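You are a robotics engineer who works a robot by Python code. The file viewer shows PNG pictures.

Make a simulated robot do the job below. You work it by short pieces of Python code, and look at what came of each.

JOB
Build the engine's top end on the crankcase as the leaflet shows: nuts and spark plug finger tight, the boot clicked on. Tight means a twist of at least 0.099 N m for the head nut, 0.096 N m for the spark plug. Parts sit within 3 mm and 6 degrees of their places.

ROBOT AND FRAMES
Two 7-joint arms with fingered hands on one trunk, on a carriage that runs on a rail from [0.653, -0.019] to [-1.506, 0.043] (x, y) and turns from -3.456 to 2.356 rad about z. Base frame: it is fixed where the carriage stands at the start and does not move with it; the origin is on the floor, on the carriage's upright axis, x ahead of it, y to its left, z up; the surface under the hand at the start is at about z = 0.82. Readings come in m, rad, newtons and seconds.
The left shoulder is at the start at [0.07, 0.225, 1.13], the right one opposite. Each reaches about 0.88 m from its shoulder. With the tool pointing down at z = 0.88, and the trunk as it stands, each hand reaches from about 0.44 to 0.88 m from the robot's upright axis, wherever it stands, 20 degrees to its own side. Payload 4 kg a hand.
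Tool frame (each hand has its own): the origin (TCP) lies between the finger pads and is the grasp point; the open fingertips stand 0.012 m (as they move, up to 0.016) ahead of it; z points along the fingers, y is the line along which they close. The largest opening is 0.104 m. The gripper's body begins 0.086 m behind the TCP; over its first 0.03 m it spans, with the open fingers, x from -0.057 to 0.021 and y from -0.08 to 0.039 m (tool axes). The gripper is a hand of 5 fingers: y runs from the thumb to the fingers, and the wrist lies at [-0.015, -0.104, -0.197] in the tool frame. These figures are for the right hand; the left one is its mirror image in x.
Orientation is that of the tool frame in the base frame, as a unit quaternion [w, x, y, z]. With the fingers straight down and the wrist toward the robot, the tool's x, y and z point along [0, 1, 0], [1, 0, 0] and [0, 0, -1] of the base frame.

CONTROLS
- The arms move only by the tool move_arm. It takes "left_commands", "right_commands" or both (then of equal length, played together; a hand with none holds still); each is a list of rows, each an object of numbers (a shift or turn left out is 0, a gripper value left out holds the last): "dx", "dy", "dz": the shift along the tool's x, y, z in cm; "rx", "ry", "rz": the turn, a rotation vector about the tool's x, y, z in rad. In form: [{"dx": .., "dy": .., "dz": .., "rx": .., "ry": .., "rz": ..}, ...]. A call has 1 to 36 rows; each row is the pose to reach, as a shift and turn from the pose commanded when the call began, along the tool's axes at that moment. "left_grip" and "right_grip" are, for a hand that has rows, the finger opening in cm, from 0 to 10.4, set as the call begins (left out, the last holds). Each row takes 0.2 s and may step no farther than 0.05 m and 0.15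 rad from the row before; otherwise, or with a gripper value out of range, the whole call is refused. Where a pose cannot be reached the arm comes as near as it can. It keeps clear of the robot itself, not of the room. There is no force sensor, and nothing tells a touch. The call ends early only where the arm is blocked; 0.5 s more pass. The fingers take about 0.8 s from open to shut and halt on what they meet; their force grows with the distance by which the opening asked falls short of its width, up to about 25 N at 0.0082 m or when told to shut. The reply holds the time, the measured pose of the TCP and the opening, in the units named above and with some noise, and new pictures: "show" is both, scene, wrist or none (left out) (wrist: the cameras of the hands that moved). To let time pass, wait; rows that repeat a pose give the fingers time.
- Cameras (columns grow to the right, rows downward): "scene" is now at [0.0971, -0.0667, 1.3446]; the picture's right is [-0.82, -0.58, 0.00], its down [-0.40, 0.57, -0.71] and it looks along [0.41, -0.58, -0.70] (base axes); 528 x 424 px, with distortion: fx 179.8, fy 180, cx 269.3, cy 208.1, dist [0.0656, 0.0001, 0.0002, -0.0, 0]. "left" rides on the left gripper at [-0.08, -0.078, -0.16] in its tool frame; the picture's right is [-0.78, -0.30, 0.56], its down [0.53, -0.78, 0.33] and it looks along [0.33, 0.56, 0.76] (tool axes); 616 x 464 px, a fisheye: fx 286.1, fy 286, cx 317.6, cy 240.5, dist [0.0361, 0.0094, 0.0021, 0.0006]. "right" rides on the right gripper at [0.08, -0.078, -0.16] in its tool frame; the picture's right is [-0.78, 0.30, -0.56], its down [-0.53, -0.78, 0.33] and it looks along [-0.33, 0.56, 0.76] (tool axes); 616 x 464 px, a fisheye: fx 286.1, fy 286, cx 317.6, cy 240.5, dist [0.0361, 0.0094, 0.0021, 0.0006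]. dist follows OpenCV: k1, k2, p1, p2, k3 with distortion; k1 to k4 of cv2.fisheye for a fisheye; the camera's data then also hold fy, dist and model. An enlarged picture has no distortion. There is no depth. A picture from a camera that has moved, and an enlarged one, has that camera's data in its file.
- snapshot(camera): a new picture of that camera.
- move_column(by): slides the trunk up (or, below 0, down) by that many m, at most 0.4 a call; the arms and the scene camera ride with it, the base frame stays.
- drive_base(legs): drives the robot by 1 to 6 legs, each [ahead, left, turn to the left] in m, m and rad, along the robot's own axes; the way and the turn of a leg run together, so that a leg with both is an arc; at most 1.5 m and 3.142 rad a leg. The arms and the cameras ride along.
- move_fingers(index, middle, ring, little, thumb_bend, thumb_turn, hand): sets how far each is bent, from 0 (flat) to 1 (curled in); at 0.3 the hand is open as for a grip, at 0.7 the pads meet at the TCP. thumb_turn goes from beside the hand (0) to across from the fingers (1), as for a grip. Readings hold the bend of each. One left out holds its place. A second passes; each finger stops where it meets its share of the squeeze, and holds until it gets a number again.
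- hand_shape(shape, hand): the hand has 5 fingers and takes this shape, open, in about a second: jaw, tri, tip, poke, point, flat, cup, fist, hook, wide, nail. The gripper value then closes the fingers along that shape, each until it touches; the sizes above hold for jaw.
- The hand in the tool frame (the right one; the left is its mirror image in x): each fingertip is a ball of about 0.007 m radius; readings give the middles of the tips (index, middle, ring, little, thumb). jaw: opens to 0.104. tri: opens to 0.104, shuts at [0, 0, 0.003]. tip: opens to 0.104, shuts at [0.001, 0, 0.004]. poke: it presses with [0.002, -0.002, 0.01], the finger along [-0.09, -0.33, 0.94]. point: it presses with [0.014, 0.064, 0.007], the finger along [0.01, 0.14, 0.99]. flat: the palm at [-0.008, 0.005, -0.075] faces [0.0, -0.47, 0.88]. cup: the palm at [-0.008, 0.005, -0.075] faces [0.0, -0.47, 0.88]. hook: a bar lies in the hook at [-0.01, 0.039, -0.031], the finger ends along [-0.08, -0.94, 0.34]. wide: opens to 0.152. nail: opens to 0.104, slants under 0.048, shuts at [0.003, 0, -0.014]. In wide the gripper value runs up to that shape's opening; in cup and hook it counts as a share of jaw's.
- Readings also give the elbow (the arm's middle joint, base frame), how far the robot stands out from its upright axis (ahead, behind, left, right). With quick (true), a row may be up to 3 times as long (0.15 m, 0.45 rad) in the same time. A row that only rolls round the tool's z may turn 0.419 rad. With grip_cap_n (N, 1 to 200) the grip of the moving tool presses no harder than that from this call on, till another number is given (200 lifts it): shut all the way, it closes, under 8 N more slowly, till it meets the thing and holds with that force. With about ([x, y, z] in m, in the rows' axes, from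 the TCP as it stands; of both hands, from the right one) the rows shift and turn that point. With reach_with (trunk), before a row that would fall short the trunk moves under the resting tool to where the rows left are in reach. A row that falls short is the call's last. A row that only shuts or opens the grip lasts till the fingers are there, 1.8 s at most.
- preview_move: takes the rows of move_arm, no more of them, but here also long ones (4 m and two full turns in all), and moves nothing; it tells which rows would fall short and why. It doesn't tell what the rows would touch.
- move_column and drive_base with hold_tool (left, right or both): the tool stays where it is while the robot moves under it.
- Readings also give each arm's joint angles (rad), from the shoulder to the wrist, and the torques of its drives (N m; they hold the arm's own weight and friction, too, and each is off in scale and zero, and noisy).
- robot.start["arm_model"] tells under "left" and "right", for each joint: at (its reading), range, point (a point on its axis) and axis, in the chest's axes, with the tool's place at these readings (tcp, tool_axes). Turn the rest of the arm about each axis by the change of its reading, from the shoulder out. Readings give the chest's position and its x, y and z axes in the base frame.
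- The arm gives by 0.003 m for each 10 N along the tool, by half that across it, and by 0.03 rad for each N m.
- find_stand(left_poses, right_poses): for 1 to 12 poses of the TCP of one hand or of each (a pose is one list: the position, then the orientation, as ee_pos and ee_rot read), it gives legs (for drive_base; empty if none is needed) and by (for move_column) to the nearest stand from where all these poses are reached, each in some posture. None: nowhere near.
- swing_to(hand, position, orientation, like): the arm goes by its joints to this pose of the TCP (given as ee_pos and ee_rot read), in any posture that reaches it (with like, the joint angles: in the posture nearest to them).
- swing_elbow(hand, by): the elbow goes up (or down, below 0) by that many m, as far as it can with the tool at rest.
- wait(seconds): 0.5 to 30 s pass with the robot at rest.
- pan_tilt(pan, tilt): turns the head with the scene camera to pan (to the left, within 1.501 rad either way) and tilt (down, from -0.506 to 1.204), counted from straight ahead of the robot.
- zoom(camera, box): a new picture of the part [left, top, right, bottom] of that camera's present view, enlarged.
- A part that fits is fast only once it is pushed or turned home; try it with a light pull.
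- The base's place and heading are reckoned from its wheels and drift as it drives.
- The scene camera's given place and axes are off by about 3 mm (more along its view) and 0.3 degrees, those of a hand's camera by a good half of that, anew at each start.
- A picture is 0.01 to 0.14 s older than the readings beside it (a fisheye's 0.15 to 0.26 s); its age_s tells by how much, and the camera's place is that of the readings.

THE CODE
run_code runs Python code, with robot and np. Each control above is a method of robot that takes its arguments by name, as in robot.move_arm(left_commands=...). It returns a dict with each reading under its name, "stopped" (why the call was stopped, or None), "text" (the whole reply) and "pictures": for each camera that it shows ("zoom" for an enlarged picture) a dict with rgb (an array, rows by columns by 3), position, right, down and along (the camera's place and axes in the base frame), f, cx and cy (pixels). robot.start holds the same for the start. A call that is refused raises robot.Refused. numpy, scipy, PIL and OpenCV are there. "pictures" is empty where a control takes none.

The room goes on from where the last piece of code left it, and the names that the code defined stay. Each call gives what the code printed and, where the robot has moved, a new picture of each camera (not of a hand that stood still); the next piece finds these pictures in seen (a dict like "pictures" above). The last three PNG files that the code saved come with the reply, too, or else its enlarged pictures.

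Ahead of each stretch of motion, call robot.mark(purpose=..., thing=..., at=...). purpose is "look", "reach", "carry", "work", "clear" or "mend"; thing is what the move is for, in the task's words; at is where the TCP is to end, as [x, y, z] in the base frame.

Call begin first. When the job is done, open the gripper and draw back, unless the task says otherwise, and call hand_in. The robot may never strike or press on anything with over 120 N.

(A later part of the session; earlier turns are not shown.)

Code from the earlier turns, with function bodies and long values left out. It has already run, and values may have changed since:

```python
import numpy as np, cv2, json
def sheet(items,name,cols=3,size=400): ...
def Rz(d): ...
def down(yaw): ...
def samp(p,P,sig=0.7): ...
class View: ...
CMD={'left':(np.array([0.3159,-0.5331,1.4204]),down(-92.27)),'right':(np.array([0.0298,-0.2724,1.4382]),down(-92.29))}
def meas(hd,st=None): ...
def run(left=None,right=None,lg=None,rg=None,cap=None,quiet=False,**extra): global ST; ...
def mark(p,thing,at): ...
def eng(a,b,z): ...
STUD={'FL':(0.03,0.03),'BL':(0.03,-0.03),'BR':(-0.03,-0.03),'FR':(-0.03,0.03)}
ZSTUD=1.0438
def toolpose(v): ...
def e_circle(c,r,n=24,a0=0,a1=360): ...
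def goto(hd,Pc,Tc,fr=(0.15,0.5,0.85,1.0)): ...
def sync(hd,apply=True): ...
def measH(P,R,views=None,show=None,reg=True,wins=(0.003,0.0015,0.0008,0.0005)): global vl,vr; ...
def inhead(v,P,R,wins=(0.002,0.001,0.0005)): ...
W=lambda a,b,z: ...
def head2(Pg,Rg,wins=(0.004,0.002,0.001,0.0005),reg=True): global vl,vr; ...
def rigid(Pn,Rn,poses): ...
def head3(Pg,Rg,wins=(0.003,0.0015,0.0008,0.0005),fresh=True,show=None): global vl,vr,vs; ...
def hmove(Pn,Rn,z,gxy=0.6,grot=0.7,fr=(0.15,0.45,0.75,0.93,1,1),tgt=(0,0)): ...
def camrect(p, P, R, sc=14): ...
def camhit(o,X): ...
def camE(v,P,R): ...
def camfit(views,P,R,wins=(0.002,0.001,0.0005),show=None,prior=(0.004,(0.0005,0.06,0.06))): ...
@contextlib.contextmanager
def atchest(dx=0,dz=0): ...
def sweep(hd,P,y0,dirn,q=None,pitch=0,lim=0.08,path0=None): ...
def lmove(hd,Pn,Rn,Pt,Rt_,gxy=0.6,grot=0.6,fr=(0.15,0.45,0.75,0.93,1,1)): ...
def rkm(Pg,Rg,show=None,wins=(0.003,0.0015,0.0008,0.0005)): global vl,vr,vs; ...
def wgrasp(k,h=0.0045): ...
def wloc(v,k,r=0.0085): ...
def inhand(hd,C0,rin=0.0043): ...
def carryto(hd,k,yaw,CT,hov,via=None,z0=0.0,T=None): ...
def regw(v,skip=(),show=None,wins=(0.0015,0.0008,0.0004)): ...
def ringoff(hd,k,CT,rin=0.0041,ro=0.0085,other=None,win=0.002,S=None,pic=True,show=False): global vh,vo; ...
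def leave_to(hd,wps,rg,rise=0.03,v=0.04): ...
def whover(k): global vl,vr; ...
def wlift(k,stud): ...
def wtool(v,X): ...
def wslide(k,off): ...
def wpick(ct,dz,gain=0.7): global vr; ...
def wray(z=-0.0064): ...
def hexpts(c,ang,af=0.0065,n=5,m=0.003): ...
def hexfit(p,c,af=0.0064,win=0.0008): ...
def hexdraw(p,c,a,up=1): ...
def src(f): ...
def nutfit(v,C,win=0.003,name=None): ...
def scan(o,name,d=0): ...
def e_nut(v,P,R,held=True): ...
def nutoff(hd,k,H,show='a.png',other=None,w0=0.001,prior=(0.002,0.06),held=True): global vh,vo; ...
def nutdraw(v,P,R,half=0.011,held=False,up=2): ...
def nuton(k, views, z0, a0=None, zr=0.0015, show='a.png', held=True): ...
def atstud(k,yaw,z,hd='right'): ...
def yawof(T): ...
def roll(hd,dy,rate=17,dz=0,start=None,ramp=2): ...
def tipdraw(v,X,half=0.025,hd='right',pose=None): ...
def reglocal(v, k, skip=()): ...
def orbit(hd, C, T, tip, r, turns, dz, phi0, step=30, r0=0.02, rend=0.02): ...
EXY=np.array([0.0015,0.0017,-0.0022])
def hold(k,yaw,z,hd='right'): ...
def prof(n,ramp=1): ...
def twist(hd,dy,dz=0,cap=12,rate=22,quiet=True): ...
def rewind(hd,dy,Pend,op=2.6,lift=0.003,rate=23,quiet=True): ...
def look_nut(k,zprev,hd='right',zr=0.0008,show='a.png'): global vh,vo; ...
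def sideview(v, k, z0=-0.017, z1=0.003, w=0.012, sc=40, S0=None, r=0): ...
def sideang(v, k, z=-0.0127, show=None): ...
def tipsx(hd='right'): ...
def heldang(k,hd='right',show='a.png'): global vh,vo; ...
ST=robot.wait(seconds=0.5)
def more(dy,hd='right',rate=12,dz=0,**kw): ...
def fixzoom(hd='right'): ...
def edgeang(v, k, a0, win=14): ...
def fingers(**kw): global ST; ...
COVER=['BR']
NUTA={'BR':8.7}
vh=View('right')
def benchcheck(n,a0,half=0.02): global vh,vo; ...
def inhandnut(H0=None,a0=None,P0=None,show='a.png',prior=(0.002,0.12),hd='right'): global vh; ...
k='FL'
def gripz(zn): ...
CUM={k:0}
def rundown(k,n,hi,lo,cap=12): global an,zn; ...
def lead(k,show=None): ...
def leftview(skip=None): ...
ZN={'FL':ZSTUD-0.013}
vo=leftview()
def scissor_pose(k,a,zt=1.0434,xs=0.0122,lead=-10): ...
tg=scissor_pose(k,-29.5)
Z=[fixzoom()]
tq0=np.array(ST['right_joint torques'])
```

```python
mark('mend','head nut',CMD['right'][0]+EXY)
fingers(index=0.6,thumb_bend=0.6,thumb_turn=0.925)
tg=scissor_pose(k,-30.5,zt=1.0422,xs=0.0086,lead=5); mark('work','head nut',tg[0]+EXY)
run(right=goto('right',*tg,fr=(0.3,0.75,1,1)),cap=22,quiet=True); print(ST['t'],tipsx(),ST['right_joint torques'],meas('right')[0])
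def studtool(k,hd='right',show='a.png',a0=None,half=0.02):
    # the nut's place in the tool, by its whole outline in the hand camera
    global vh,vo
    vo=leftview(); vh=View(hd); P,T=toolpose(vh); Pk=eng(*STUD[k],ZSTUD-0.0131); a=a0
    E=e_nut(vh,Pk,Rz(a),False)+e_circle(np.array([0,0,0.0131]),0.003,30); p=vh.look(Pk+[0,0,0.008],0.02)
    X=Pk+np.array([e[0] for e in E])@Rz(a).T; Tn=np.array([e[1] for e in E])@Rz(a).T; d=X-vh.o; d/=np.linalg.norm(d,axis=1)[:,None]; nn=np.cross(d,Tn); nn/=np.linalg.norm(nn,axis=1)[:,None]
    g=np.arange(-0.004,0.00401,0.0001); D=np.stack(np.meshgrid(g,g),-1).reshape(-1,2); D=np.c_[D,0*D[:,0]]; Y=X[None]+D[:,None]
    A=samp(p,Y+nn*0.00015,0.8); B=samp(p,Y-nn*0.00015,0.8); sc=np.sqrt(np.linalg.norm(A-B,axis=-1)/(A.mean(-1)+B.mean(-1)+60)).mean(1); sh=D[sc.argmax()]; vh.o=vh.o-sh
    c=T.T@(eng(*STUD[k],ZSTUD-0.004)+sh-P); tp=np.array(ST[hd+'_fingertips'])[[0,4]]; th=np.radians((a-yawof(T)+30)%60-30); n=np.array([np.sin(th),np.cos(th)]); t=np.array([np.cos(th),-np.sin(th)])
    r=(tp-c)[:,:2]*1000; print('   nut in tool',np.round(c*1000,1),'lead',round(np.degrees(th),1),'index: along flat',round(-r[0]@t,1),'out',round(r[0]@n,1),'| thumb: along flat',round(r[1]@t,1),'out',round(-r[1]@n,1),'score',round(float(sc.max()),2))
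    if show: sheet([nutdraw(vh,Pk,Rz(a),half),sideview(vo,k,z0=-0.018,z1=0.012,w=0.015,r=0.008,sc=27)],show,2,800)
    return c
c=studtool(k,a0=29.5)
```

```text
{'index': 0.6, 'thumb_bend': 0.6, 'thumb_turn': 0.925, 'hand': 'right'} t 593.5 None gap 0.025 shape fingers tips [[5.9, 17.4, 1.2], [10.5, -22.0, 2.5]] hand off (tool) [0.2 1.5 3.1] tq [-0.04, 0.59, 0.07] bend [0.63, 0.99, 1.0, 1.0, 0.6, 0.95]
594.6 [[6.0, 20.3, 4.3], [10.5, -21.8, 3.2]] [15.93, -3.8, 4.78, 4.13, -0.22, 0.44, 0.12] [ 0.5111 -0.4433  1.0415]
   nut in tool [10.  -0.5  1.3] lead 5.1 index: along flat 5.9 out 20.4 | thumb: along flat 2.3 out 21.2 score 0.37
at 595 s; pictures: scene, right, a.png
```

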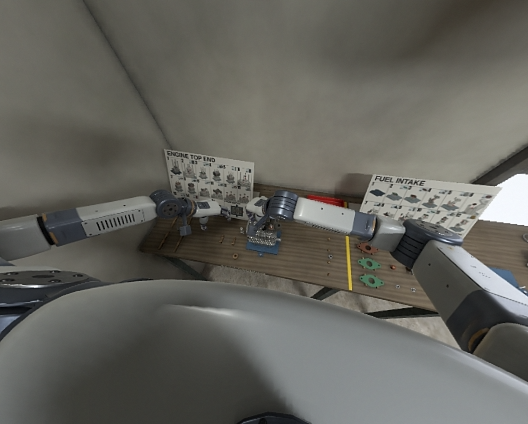

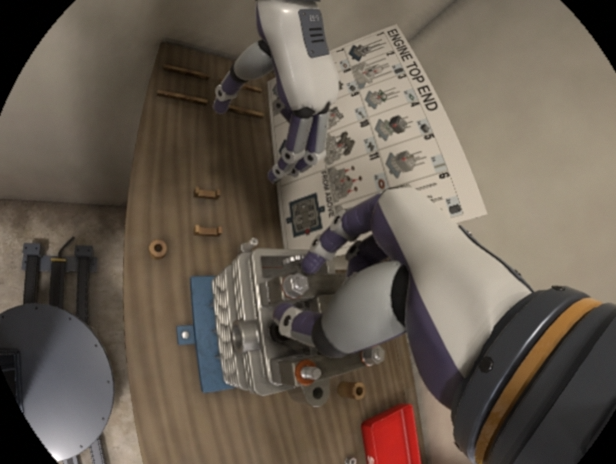

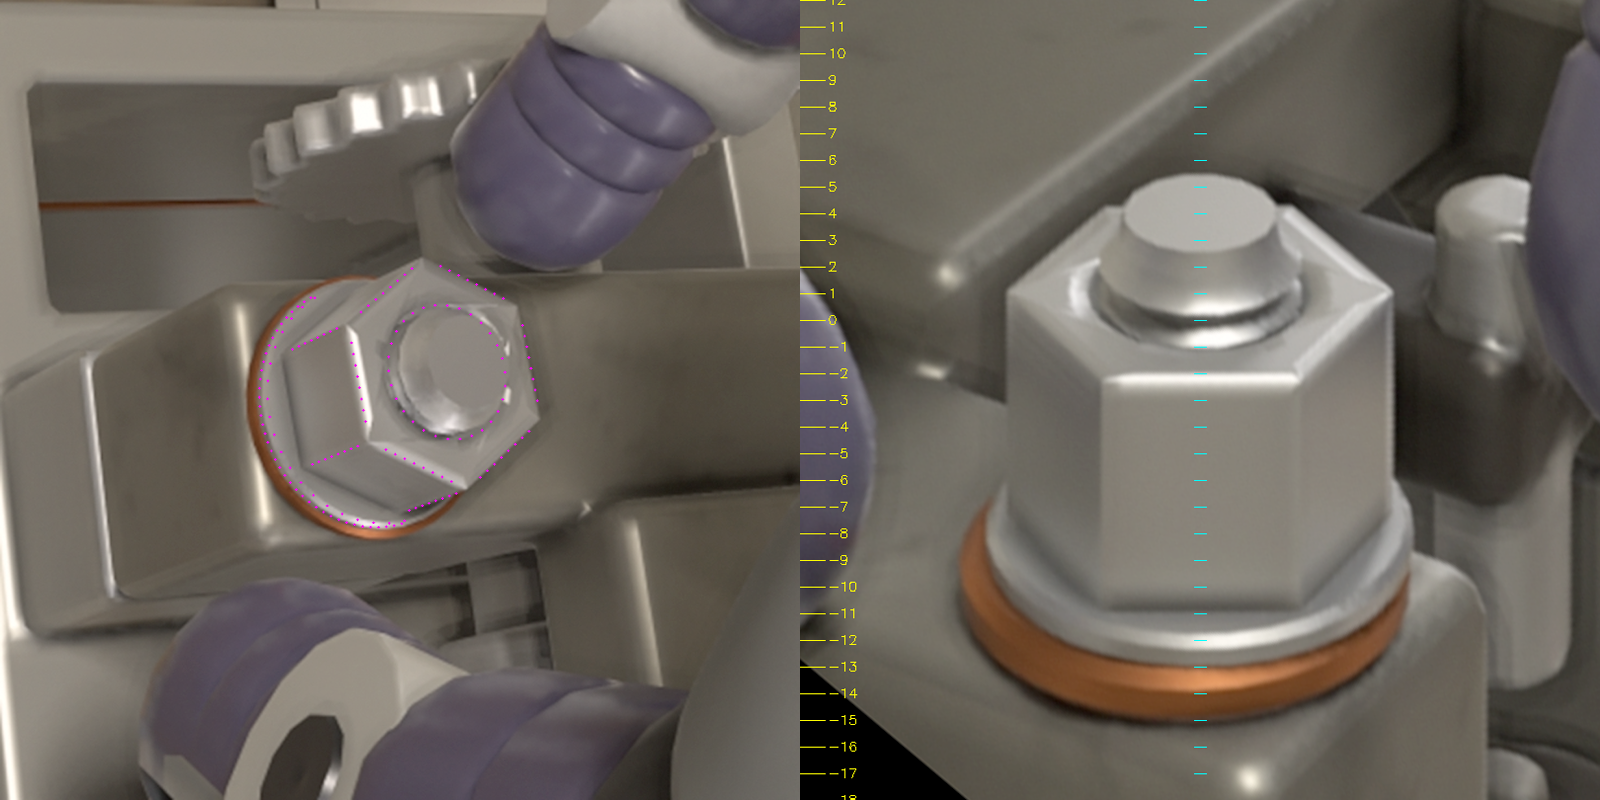

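```python
def nudge(d,hd='right',n=2,**kw):
    P,T=CMD[hd]; D=T@np.array(d)/1000; return run(**{hd:[(P+D*(i+1)/n,T) for i in range(n)]},quiet=True,**kw)
nudge([2.0,0,0.5]); print(ST['t'],tipsx(),ST['right_joint torques'],meas('right')[0]); c=studtool(k,a0=29.5)
```

```text
595.3 [[6.0, 20.3, 4.3], [10.5, -21.8, 3.2]] [15.64, -3.94, 4.85, 4.4, -0.27, 0.43, 0.15] [ 0.5115 -0.4408  1.0411]
   nut in tool [ 6.9 -0.2  2.5] lead 4.9 index: along flat 2.6 out 20.4 | thumb: along flat 5.4 out 21.2 score 0.35
at 595 s; pictures: scene, a.png
```

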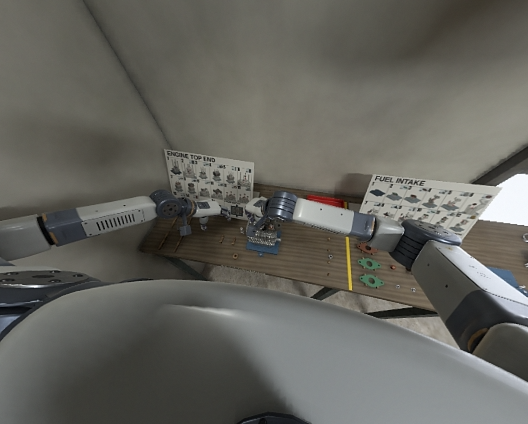

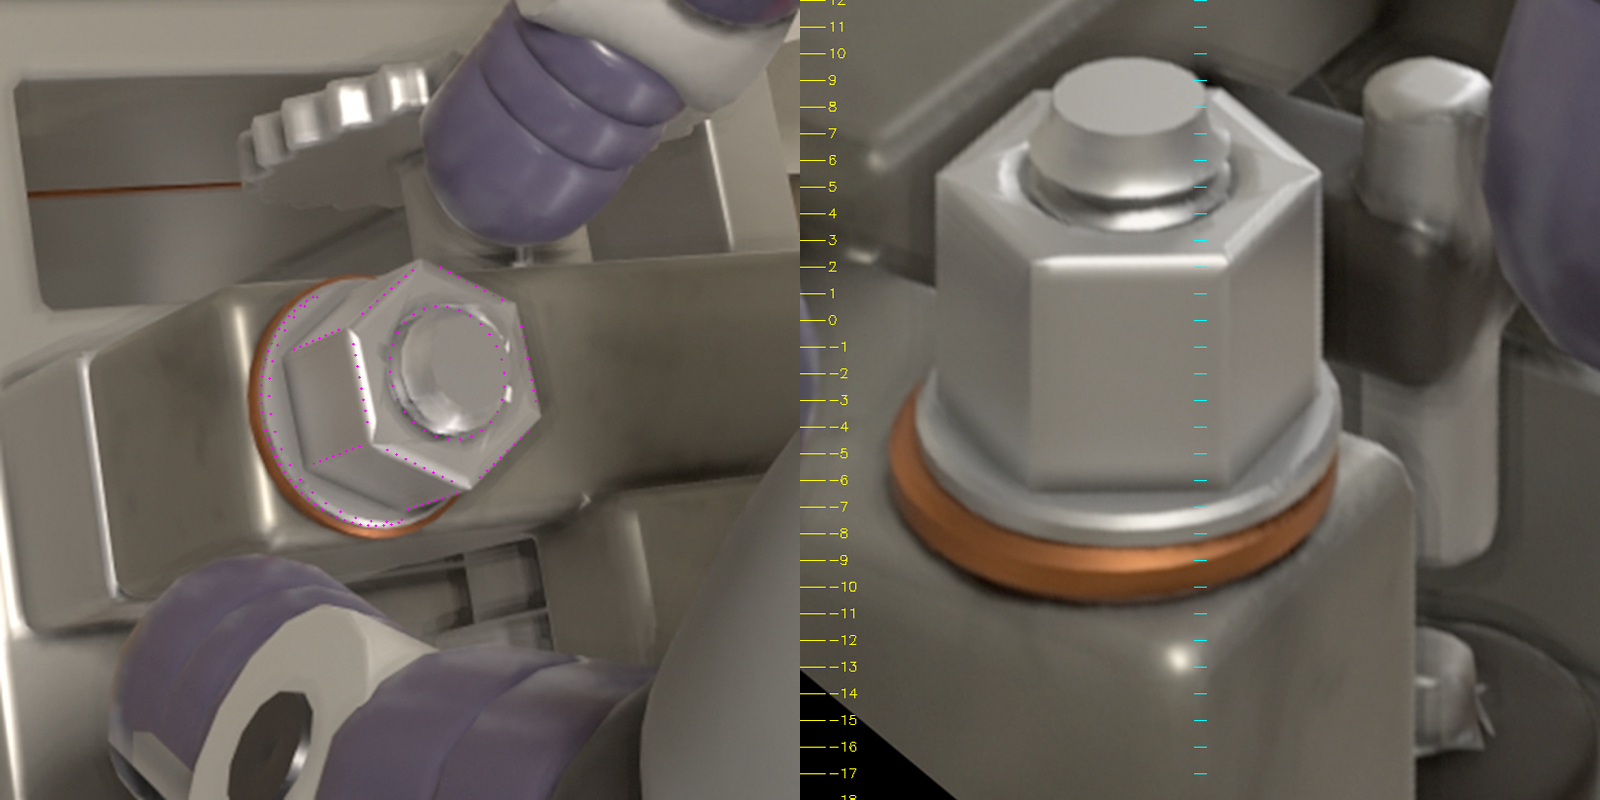

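```python
import inspect
print(k, COVER, ZN, NUTA, CUM)
c=studtool('FL',a0=29.5)
print(tipsx(), yawof(CMD['right'][1]))
```

```text
FL ['BR'] {'FL': np.float64(1.0312222765912156)} {'BR': 8.7} {'FL': np.float64(1476.3142123903415)}
   nut in tool [ 6.8 -0.2  2.5] lead 4.9 index: along flat 2.6 out 20.3 | thumb: along flat 5.5 out 21.2 score 0.36
[[6.0, 20.3, 4.3], [10.5, -21.8, 3.2]] -35.49999999999999
at 595 s; pictures: a.png
```

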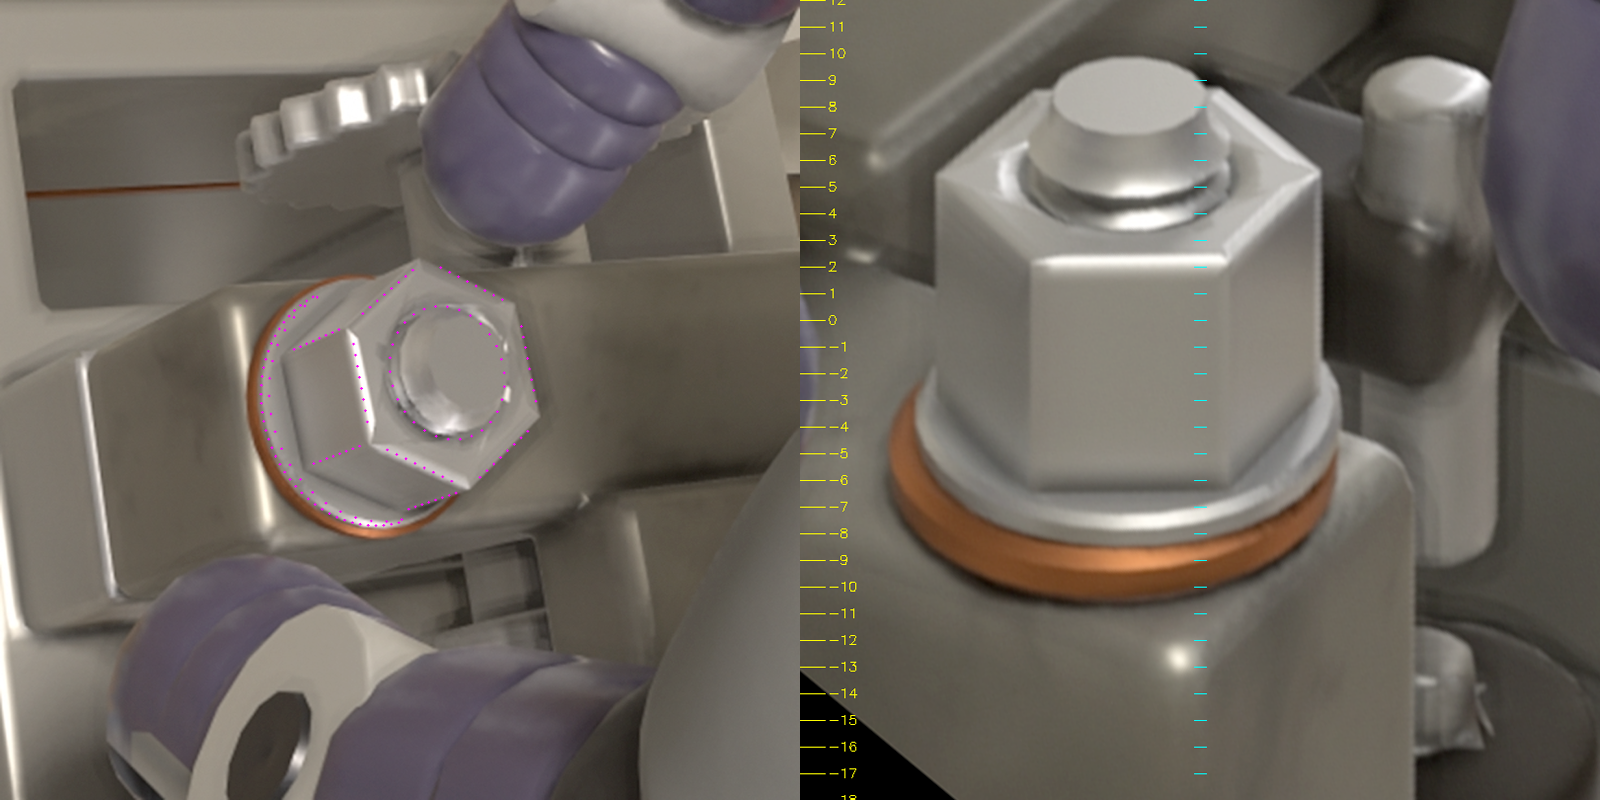

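```python
mark('work','head nut',CMD['right'][0]+EXY)
nudge([-1.2,0,0])
c=studtool('FL',a0=29.5); print(tipsx(),ST['right_shape'])
```

```text
nut in tool [ 5.9 -0.3  2.4] lead 5.1 index: along flat 1.7 out 20.6 | thumb: along flat 6.5 out 21.0 score 0.36
[[6.0, 20.3, 4.3], [10.5, -21.8, 3.2]] fingers
at 596 s; pictures: scene, a.png
```

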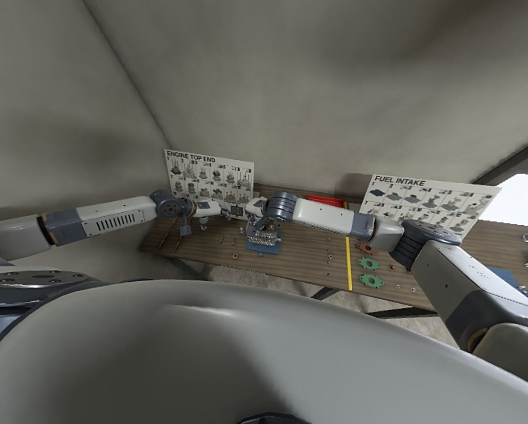

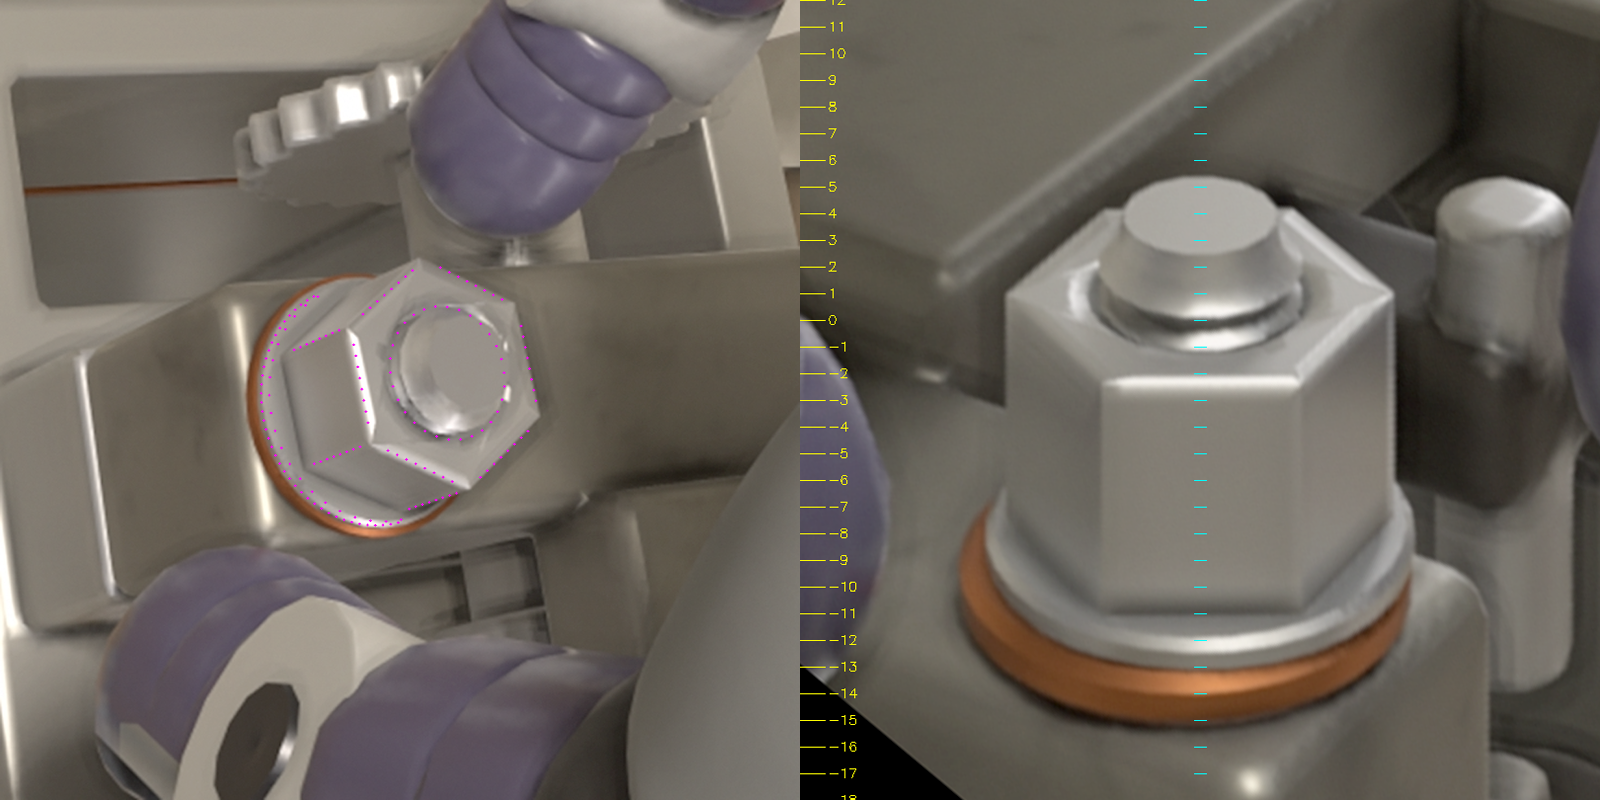

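```python
Pm,Tm=meas('right'); print(Pm, CMD['right'][0], np.round(Tm.T@(Pm-CMD['right'][0])*1000,1))
print(ST['text'])
sync('right',apply=False)
for i in range(3): c=studtool('FL',a0=29.5,show=None)
```

```text
[ 0.5106 -0.4408  1.0416] [ 0.5098 -0.4421  1.0439] [ 1.5 -0.1  2.3]
t: 595.9
left_ee_pos: [0.6803, -0.4406, 0.9884]
left_ee_rot: [-0.001, 0.906, -0.423, 0.003]
left_finger_gap: 0.0817
left_shape: tri
left_bend: [0.39, 0.39, 0.95, 0.96, 0.39, 0.98]
left_fingertips: [[-0.0088, 0.0486, 0.004], [0.0089, 0.0481, 0.0033], [0.0251, -0.0072, -0.0552], [0.0364, -0.0082, -0.0616], [0.0005, -0.048, 0.0033]]
left_joint angles: [0.34, 1.258, -0.967, 1.906, 1.264, -0.508, -0.339]
left_joint torques: [6.2, 14.82, 5.83, 3.37, 0.34, 0.95, -0.01]
left_elbow: [0.9386, -0.1524, 1.328]
right_ee_pos: [0.5106, -0.4408, 1.0416]
right_ee_rot: [0.002, 0.889, 0.458, 0.001]
right_finger_gap: 0.0278
right_shape: fingers
right_bend: [0.6, 0.99, 1.0, 1.0, 0.59, 0.95]
right_fingertips: [[0.006, 0.0203, 0.0043], [-0.0087, -0.0035, -0.0558], [-0.0248, -0.0065, -0.0639], [-0.0366, -0.0066, -0.0684], [0.0105, -0.0218, 0.0032]]
right_joint angles: [0.918, 0.237, -1.482, 1.768, 0.599, -1.054, 0.578]
right_joint torques: [16.73, -2.73, 4.9, 3.71, -0.1, 0.62, 0.02]
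right_elbow: [0.1019, -0.3354, 1.238]
right joints allow a turn about the tool's z of: [1.396, -2.443]
trunk travel left (down, up): [-0.933, 0.007]
robot x, y, heading: [0.4042, -0.0133, -1.607]
stands out: [0.49, 0.228, 0.617, 2.128]
chest position: [0.3999, -0.0121, 1.4379]
chest axes: [[-0.0388, -0.9992, 0.0], [0.9992, -0.0388, 0.0], [0.0, 0.0, 1.0]]
head pan, tilt: [0.201, 1.002]
right sync 16 [ 1.6   0.72 -2.81 -1.15  1.58  0.75] rms 1.0
   nut in tool [ 5.9 -0.3  2.4] lead 5.1 index: along flat 1.7 out 20.6 | thumb: along flat 6.5 out 21.0 score 0.36
   nut in tool [ 5.9 -0.3  2.4] lead 5.1 index: along flat 1.7 out 20.6 | thumb: along flat 6.5 out 21.0 score 0.36
   nut in tool [ 5.9 -0.3  2.4] lead 5.1 index: along flat 1.7 out 20.6 | thumb: along flat 6.5 out 21.0 score 0.36
at 596 s; pictures: scene, 6629_zoom.png, 6630_zoom.png, 6632_zoom.png
```

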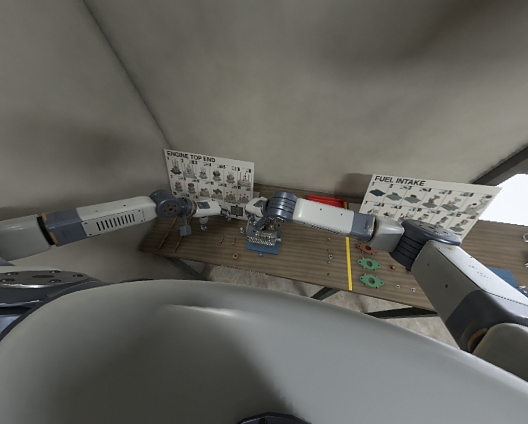

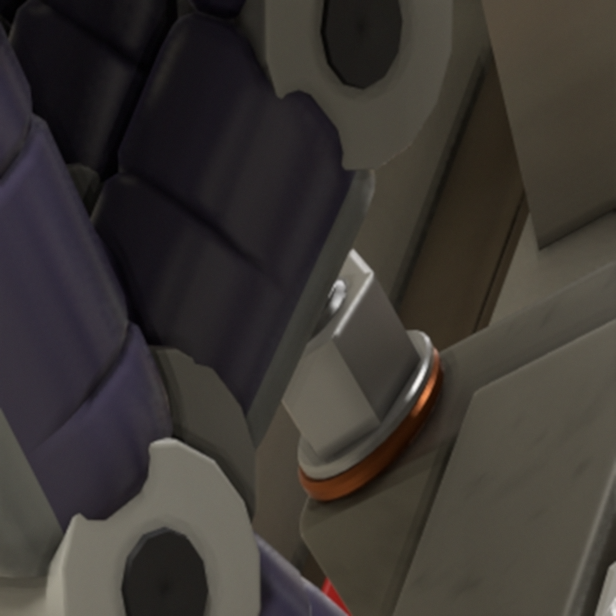

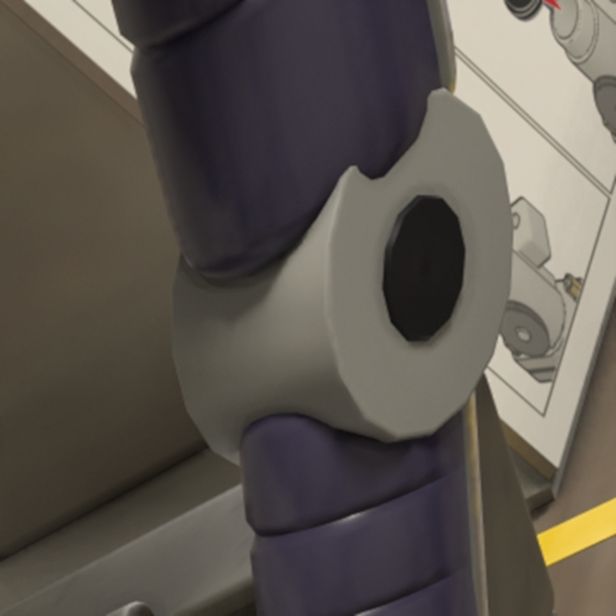

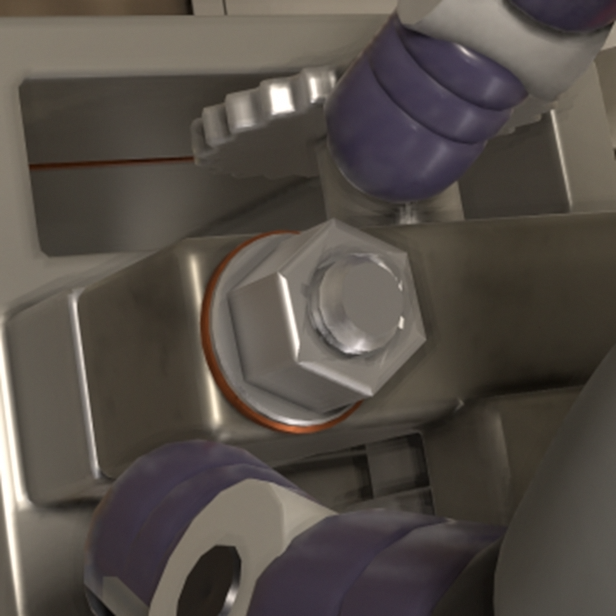

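```python
nudge([-2.2,0,0],n=3)
c=studtool('FL',a0=29.5); Pm,Tm=meas('right'); print(Pm,np.round(Tm.T@(Pm-CMD['right'][0])*1000,1),ST['t'])
```

```text
nut in tool [ 8.5 -0.   1.7] lead 5.0 index: along flat 4.2 out 20.0 | thumb: along flat 3.9 out 21.5 score 0.36
[ 0.5088 -0.444   1.0414] [0.1 0.3 2.5] 596.6
at 597 s; pictures: scene, a.png
```

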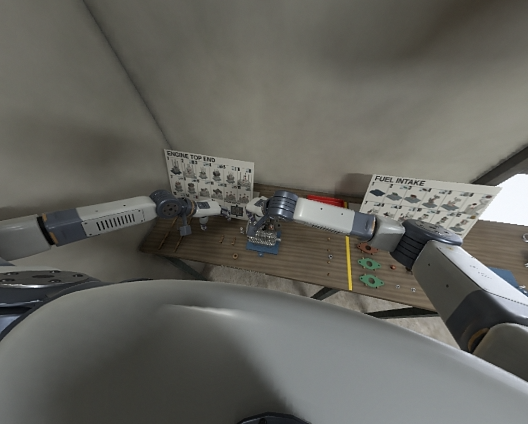

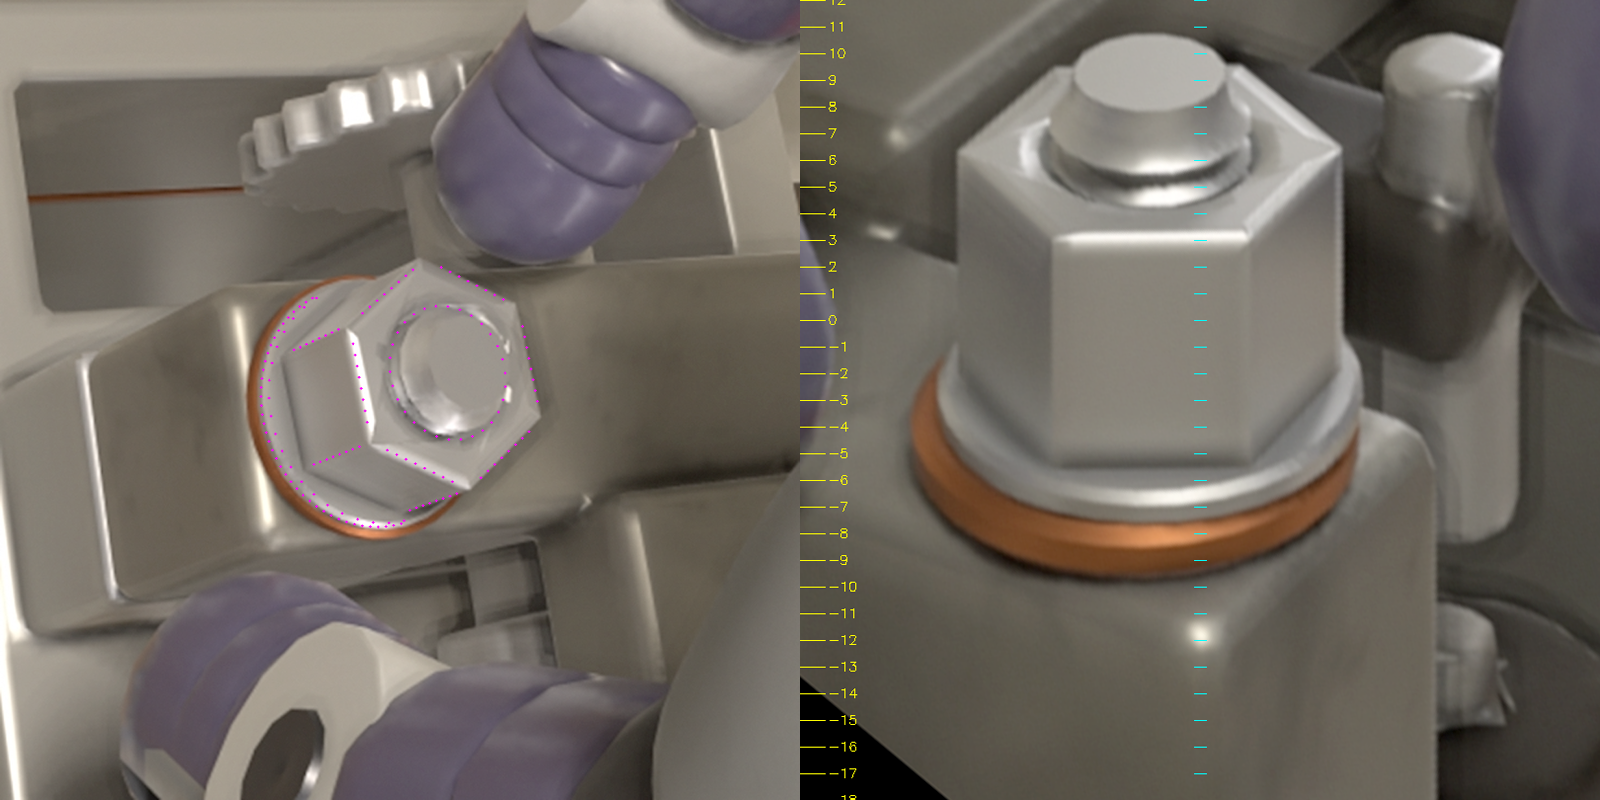

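```python
fingers(index=0.78,thumb_bend=0.78)
c=studtool('FL',a0=29.5)
```

```text
{'index': 0.78, 'thumb_bend': 0.78, 'hand': 'right'} t 597.9 None gap 0.0048 shape fingers tips [[5.2, 11.3, 1.8], [12.1, -5.5, 2.2]] hand off (tool) [-2.3 -2.6  3.5] tq [-0.2, 2.11, 0.45] bend [0.68, 0.99, 1.0, 1.0, 0.69, 0.96]
   nut in tool [12.9  3.3  0.2] lead 5.0 index: along flat 8.3 out 7.3 | thumb: along flat 0.0 out 8.8 score 0.27
at 598 s; pictures: scene, right, a.png
```

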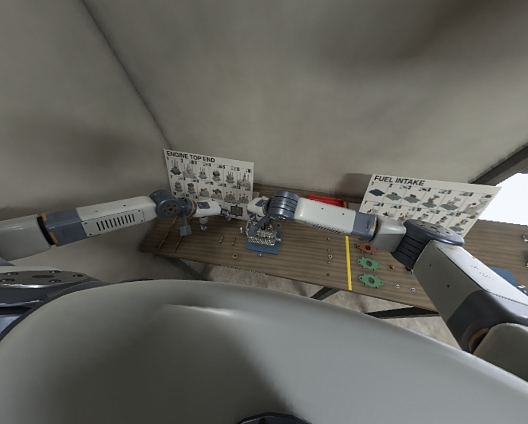

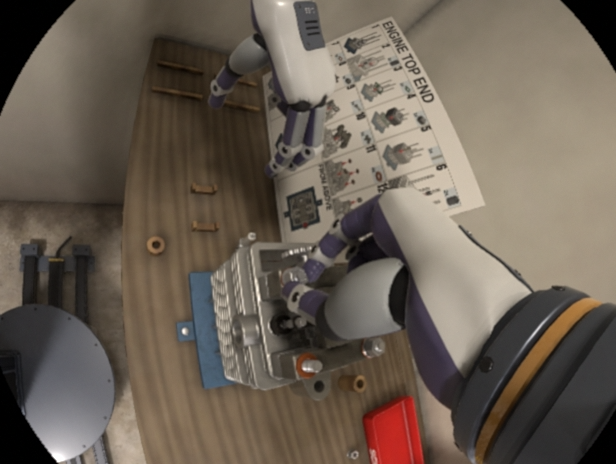

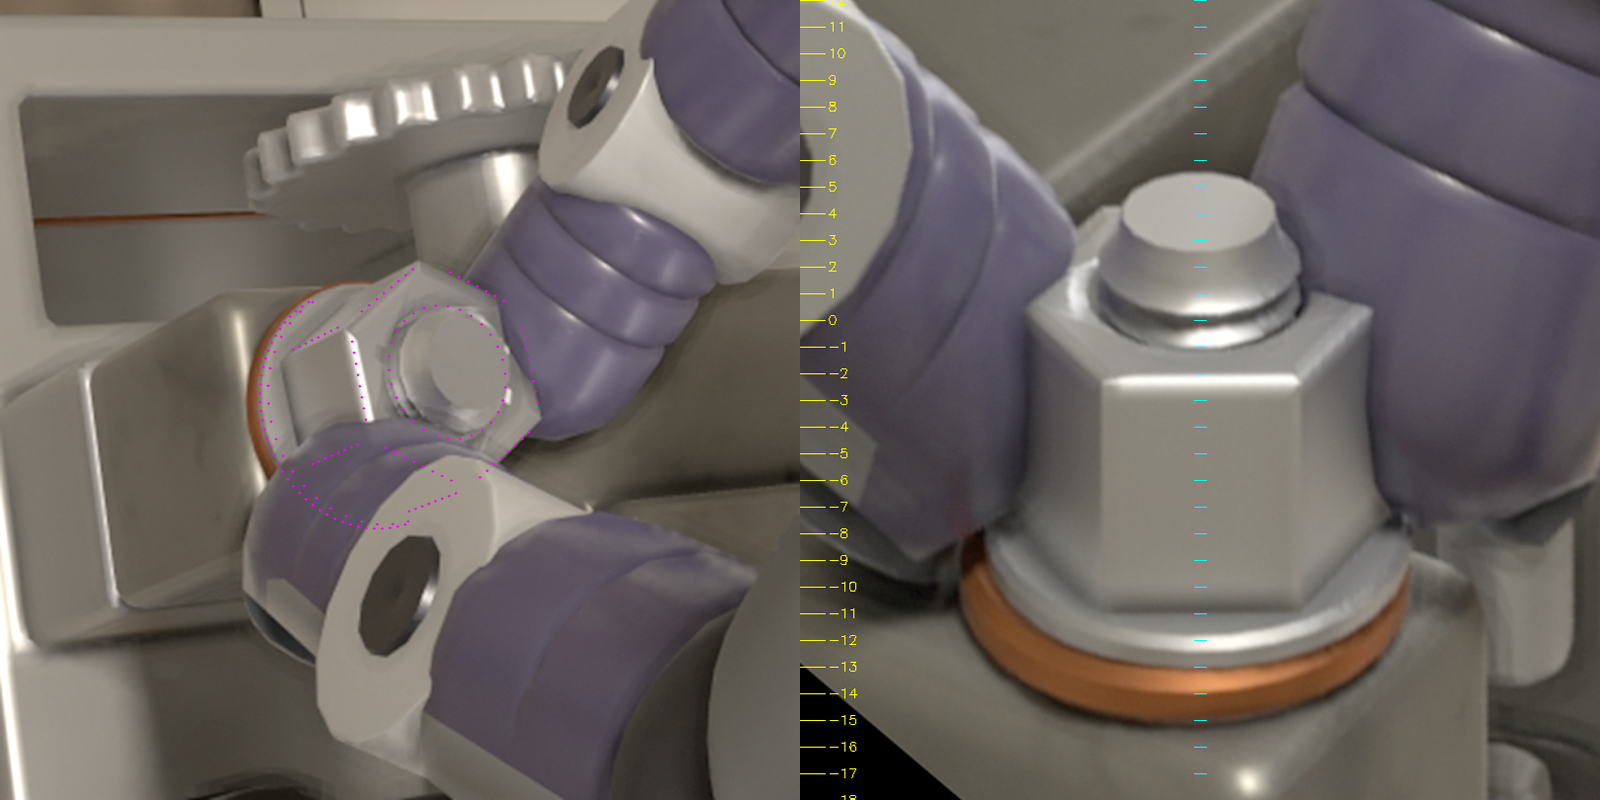

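```python
mark('mend','head nut',CMD['right'][0]+EXY)
fingers(index=0.62,thumb_bend=0.62,thumb_turn=0.942)
c=studtool('FL',a0=29.5)
```

```text
{'index': 0.62, 'thumb_bend': 0.62, 'thumb_turn': 0.942, 'hand': 'right'} t 599.1 None gap 0.0211 shape fingers tips [[6.2, 16.2, 3.1], [8.2, -20.0, 2.9]] hand off (tool) [0.8 1.6 3.1] tq [-0.19, 0.5, 0.07] bend [0.64, 0.99, 1.0, 1.0, 0.61, 0.97]
   nut in tool [10.2 -0.5  2. ] lead 4.9 index: along flat 5.4 out 16.3 | thumb: along flat -0.3 out 19.6 score 0.37
at 599 s; pictures: scene, right, a.png
```

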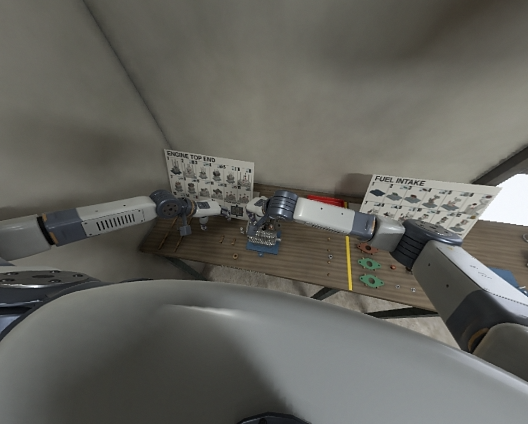

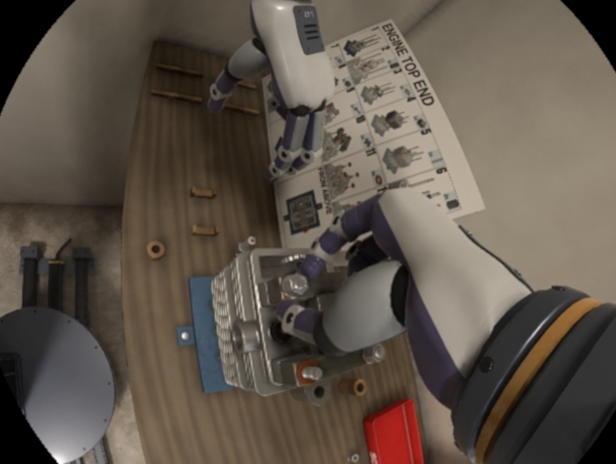

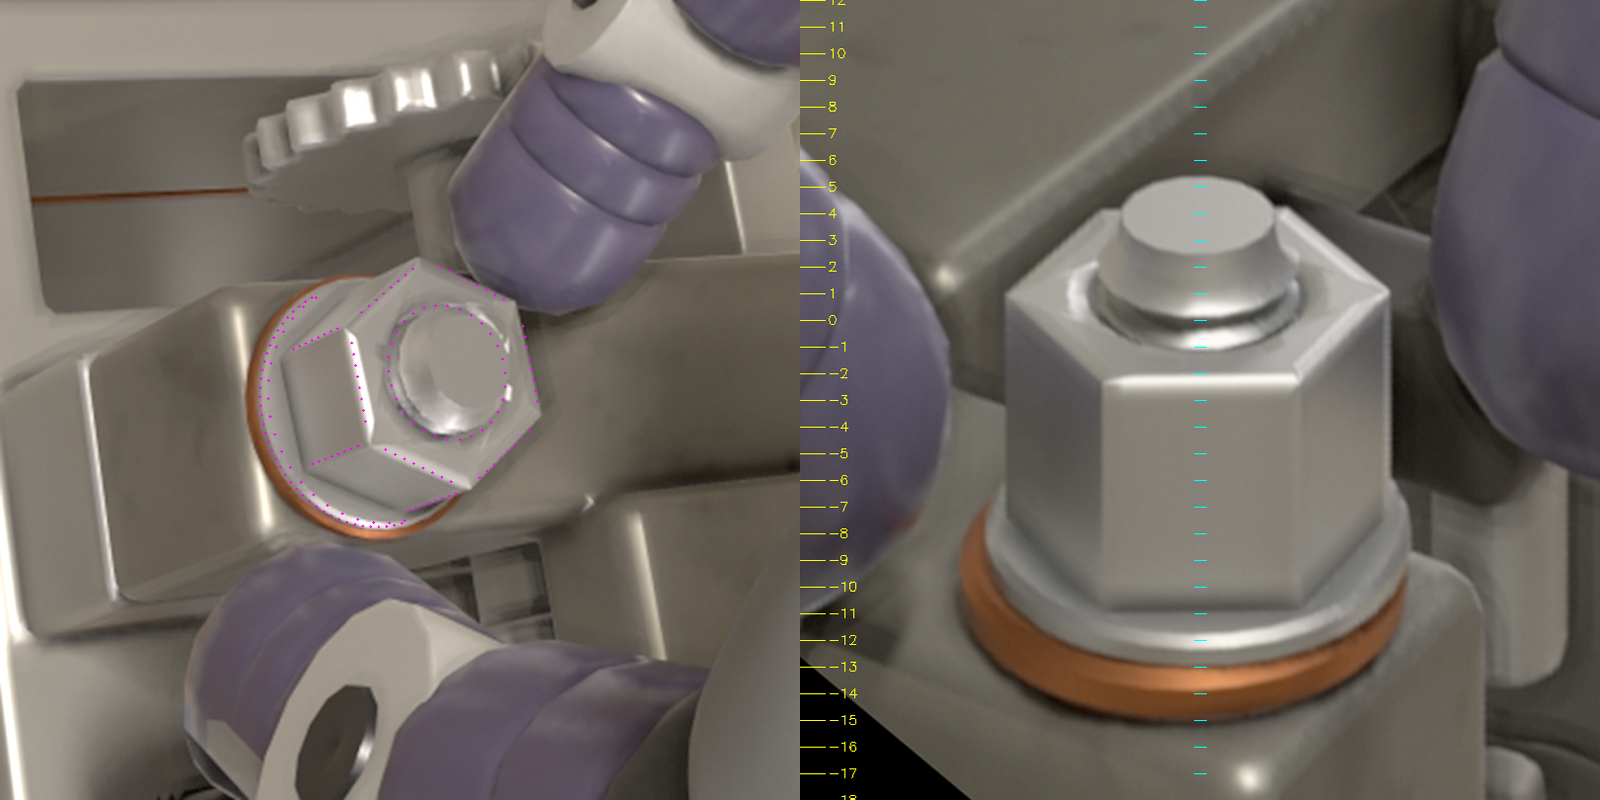

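```python
nudge([2.0,0,0],n=3)
c=studtool('FL',a0=29.5); print(tipsx())
```

```text
nut in tool [ 7.4 -0.8  2.4] lead 5.0 index: along flat 2.8 out 17.2 | thumb: along flat 2.4 out 19.1 score 0.36
[[6.1, 16.6, 4.6], [8.2, -20.0, 2.9]]
at 600 s; pictures: scene, a.png
```

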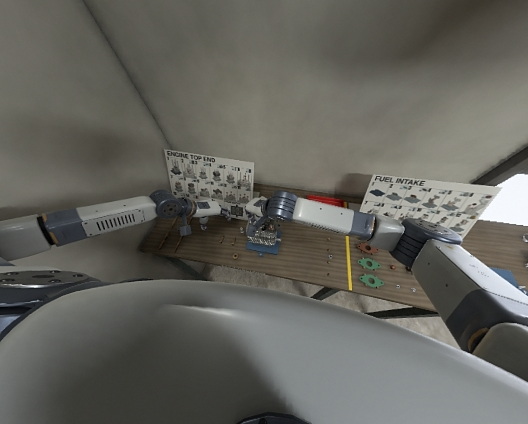

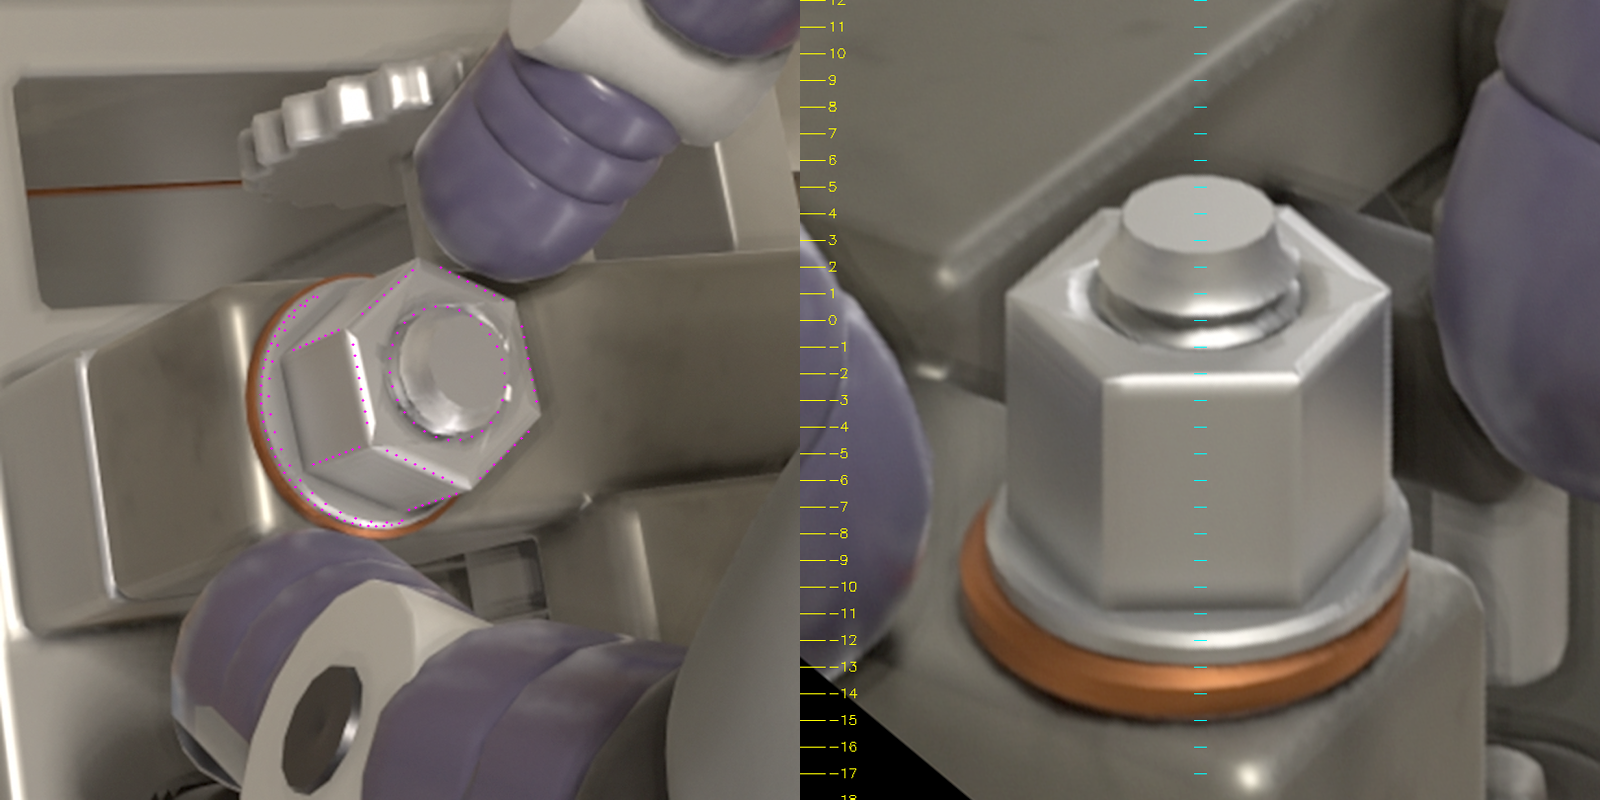

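```python
mark('work','head nut',CMD['right'][0]+EXY)
fingers(index=0.78,thumb_bend=0.78)
c=studtool('FL',a0=29.5)
```

```text
{'index': 0.78, 'thumb_bend': 0.78, 'hand': 'right'} t 601.2 None gap 0.0017 shape fingers tips [[8.0, 10.1, 2.1], [6.9, -5.3, 2.4]] hand off (tool) [ 0.9 -0.3  2.7] tq [-0.32, 1.3, 0.22] bend [0.7, 0.99, 1.0, 1.0, 0.73, 0.98]
   nut in tool [8.5 1.4 2.2] lead 4.9 index: along flat 1.2 out 8.6 | thumb: along flat -1.0 out 6.8 score 0.27
at 601 s; pictures: scene, right, a.png
```

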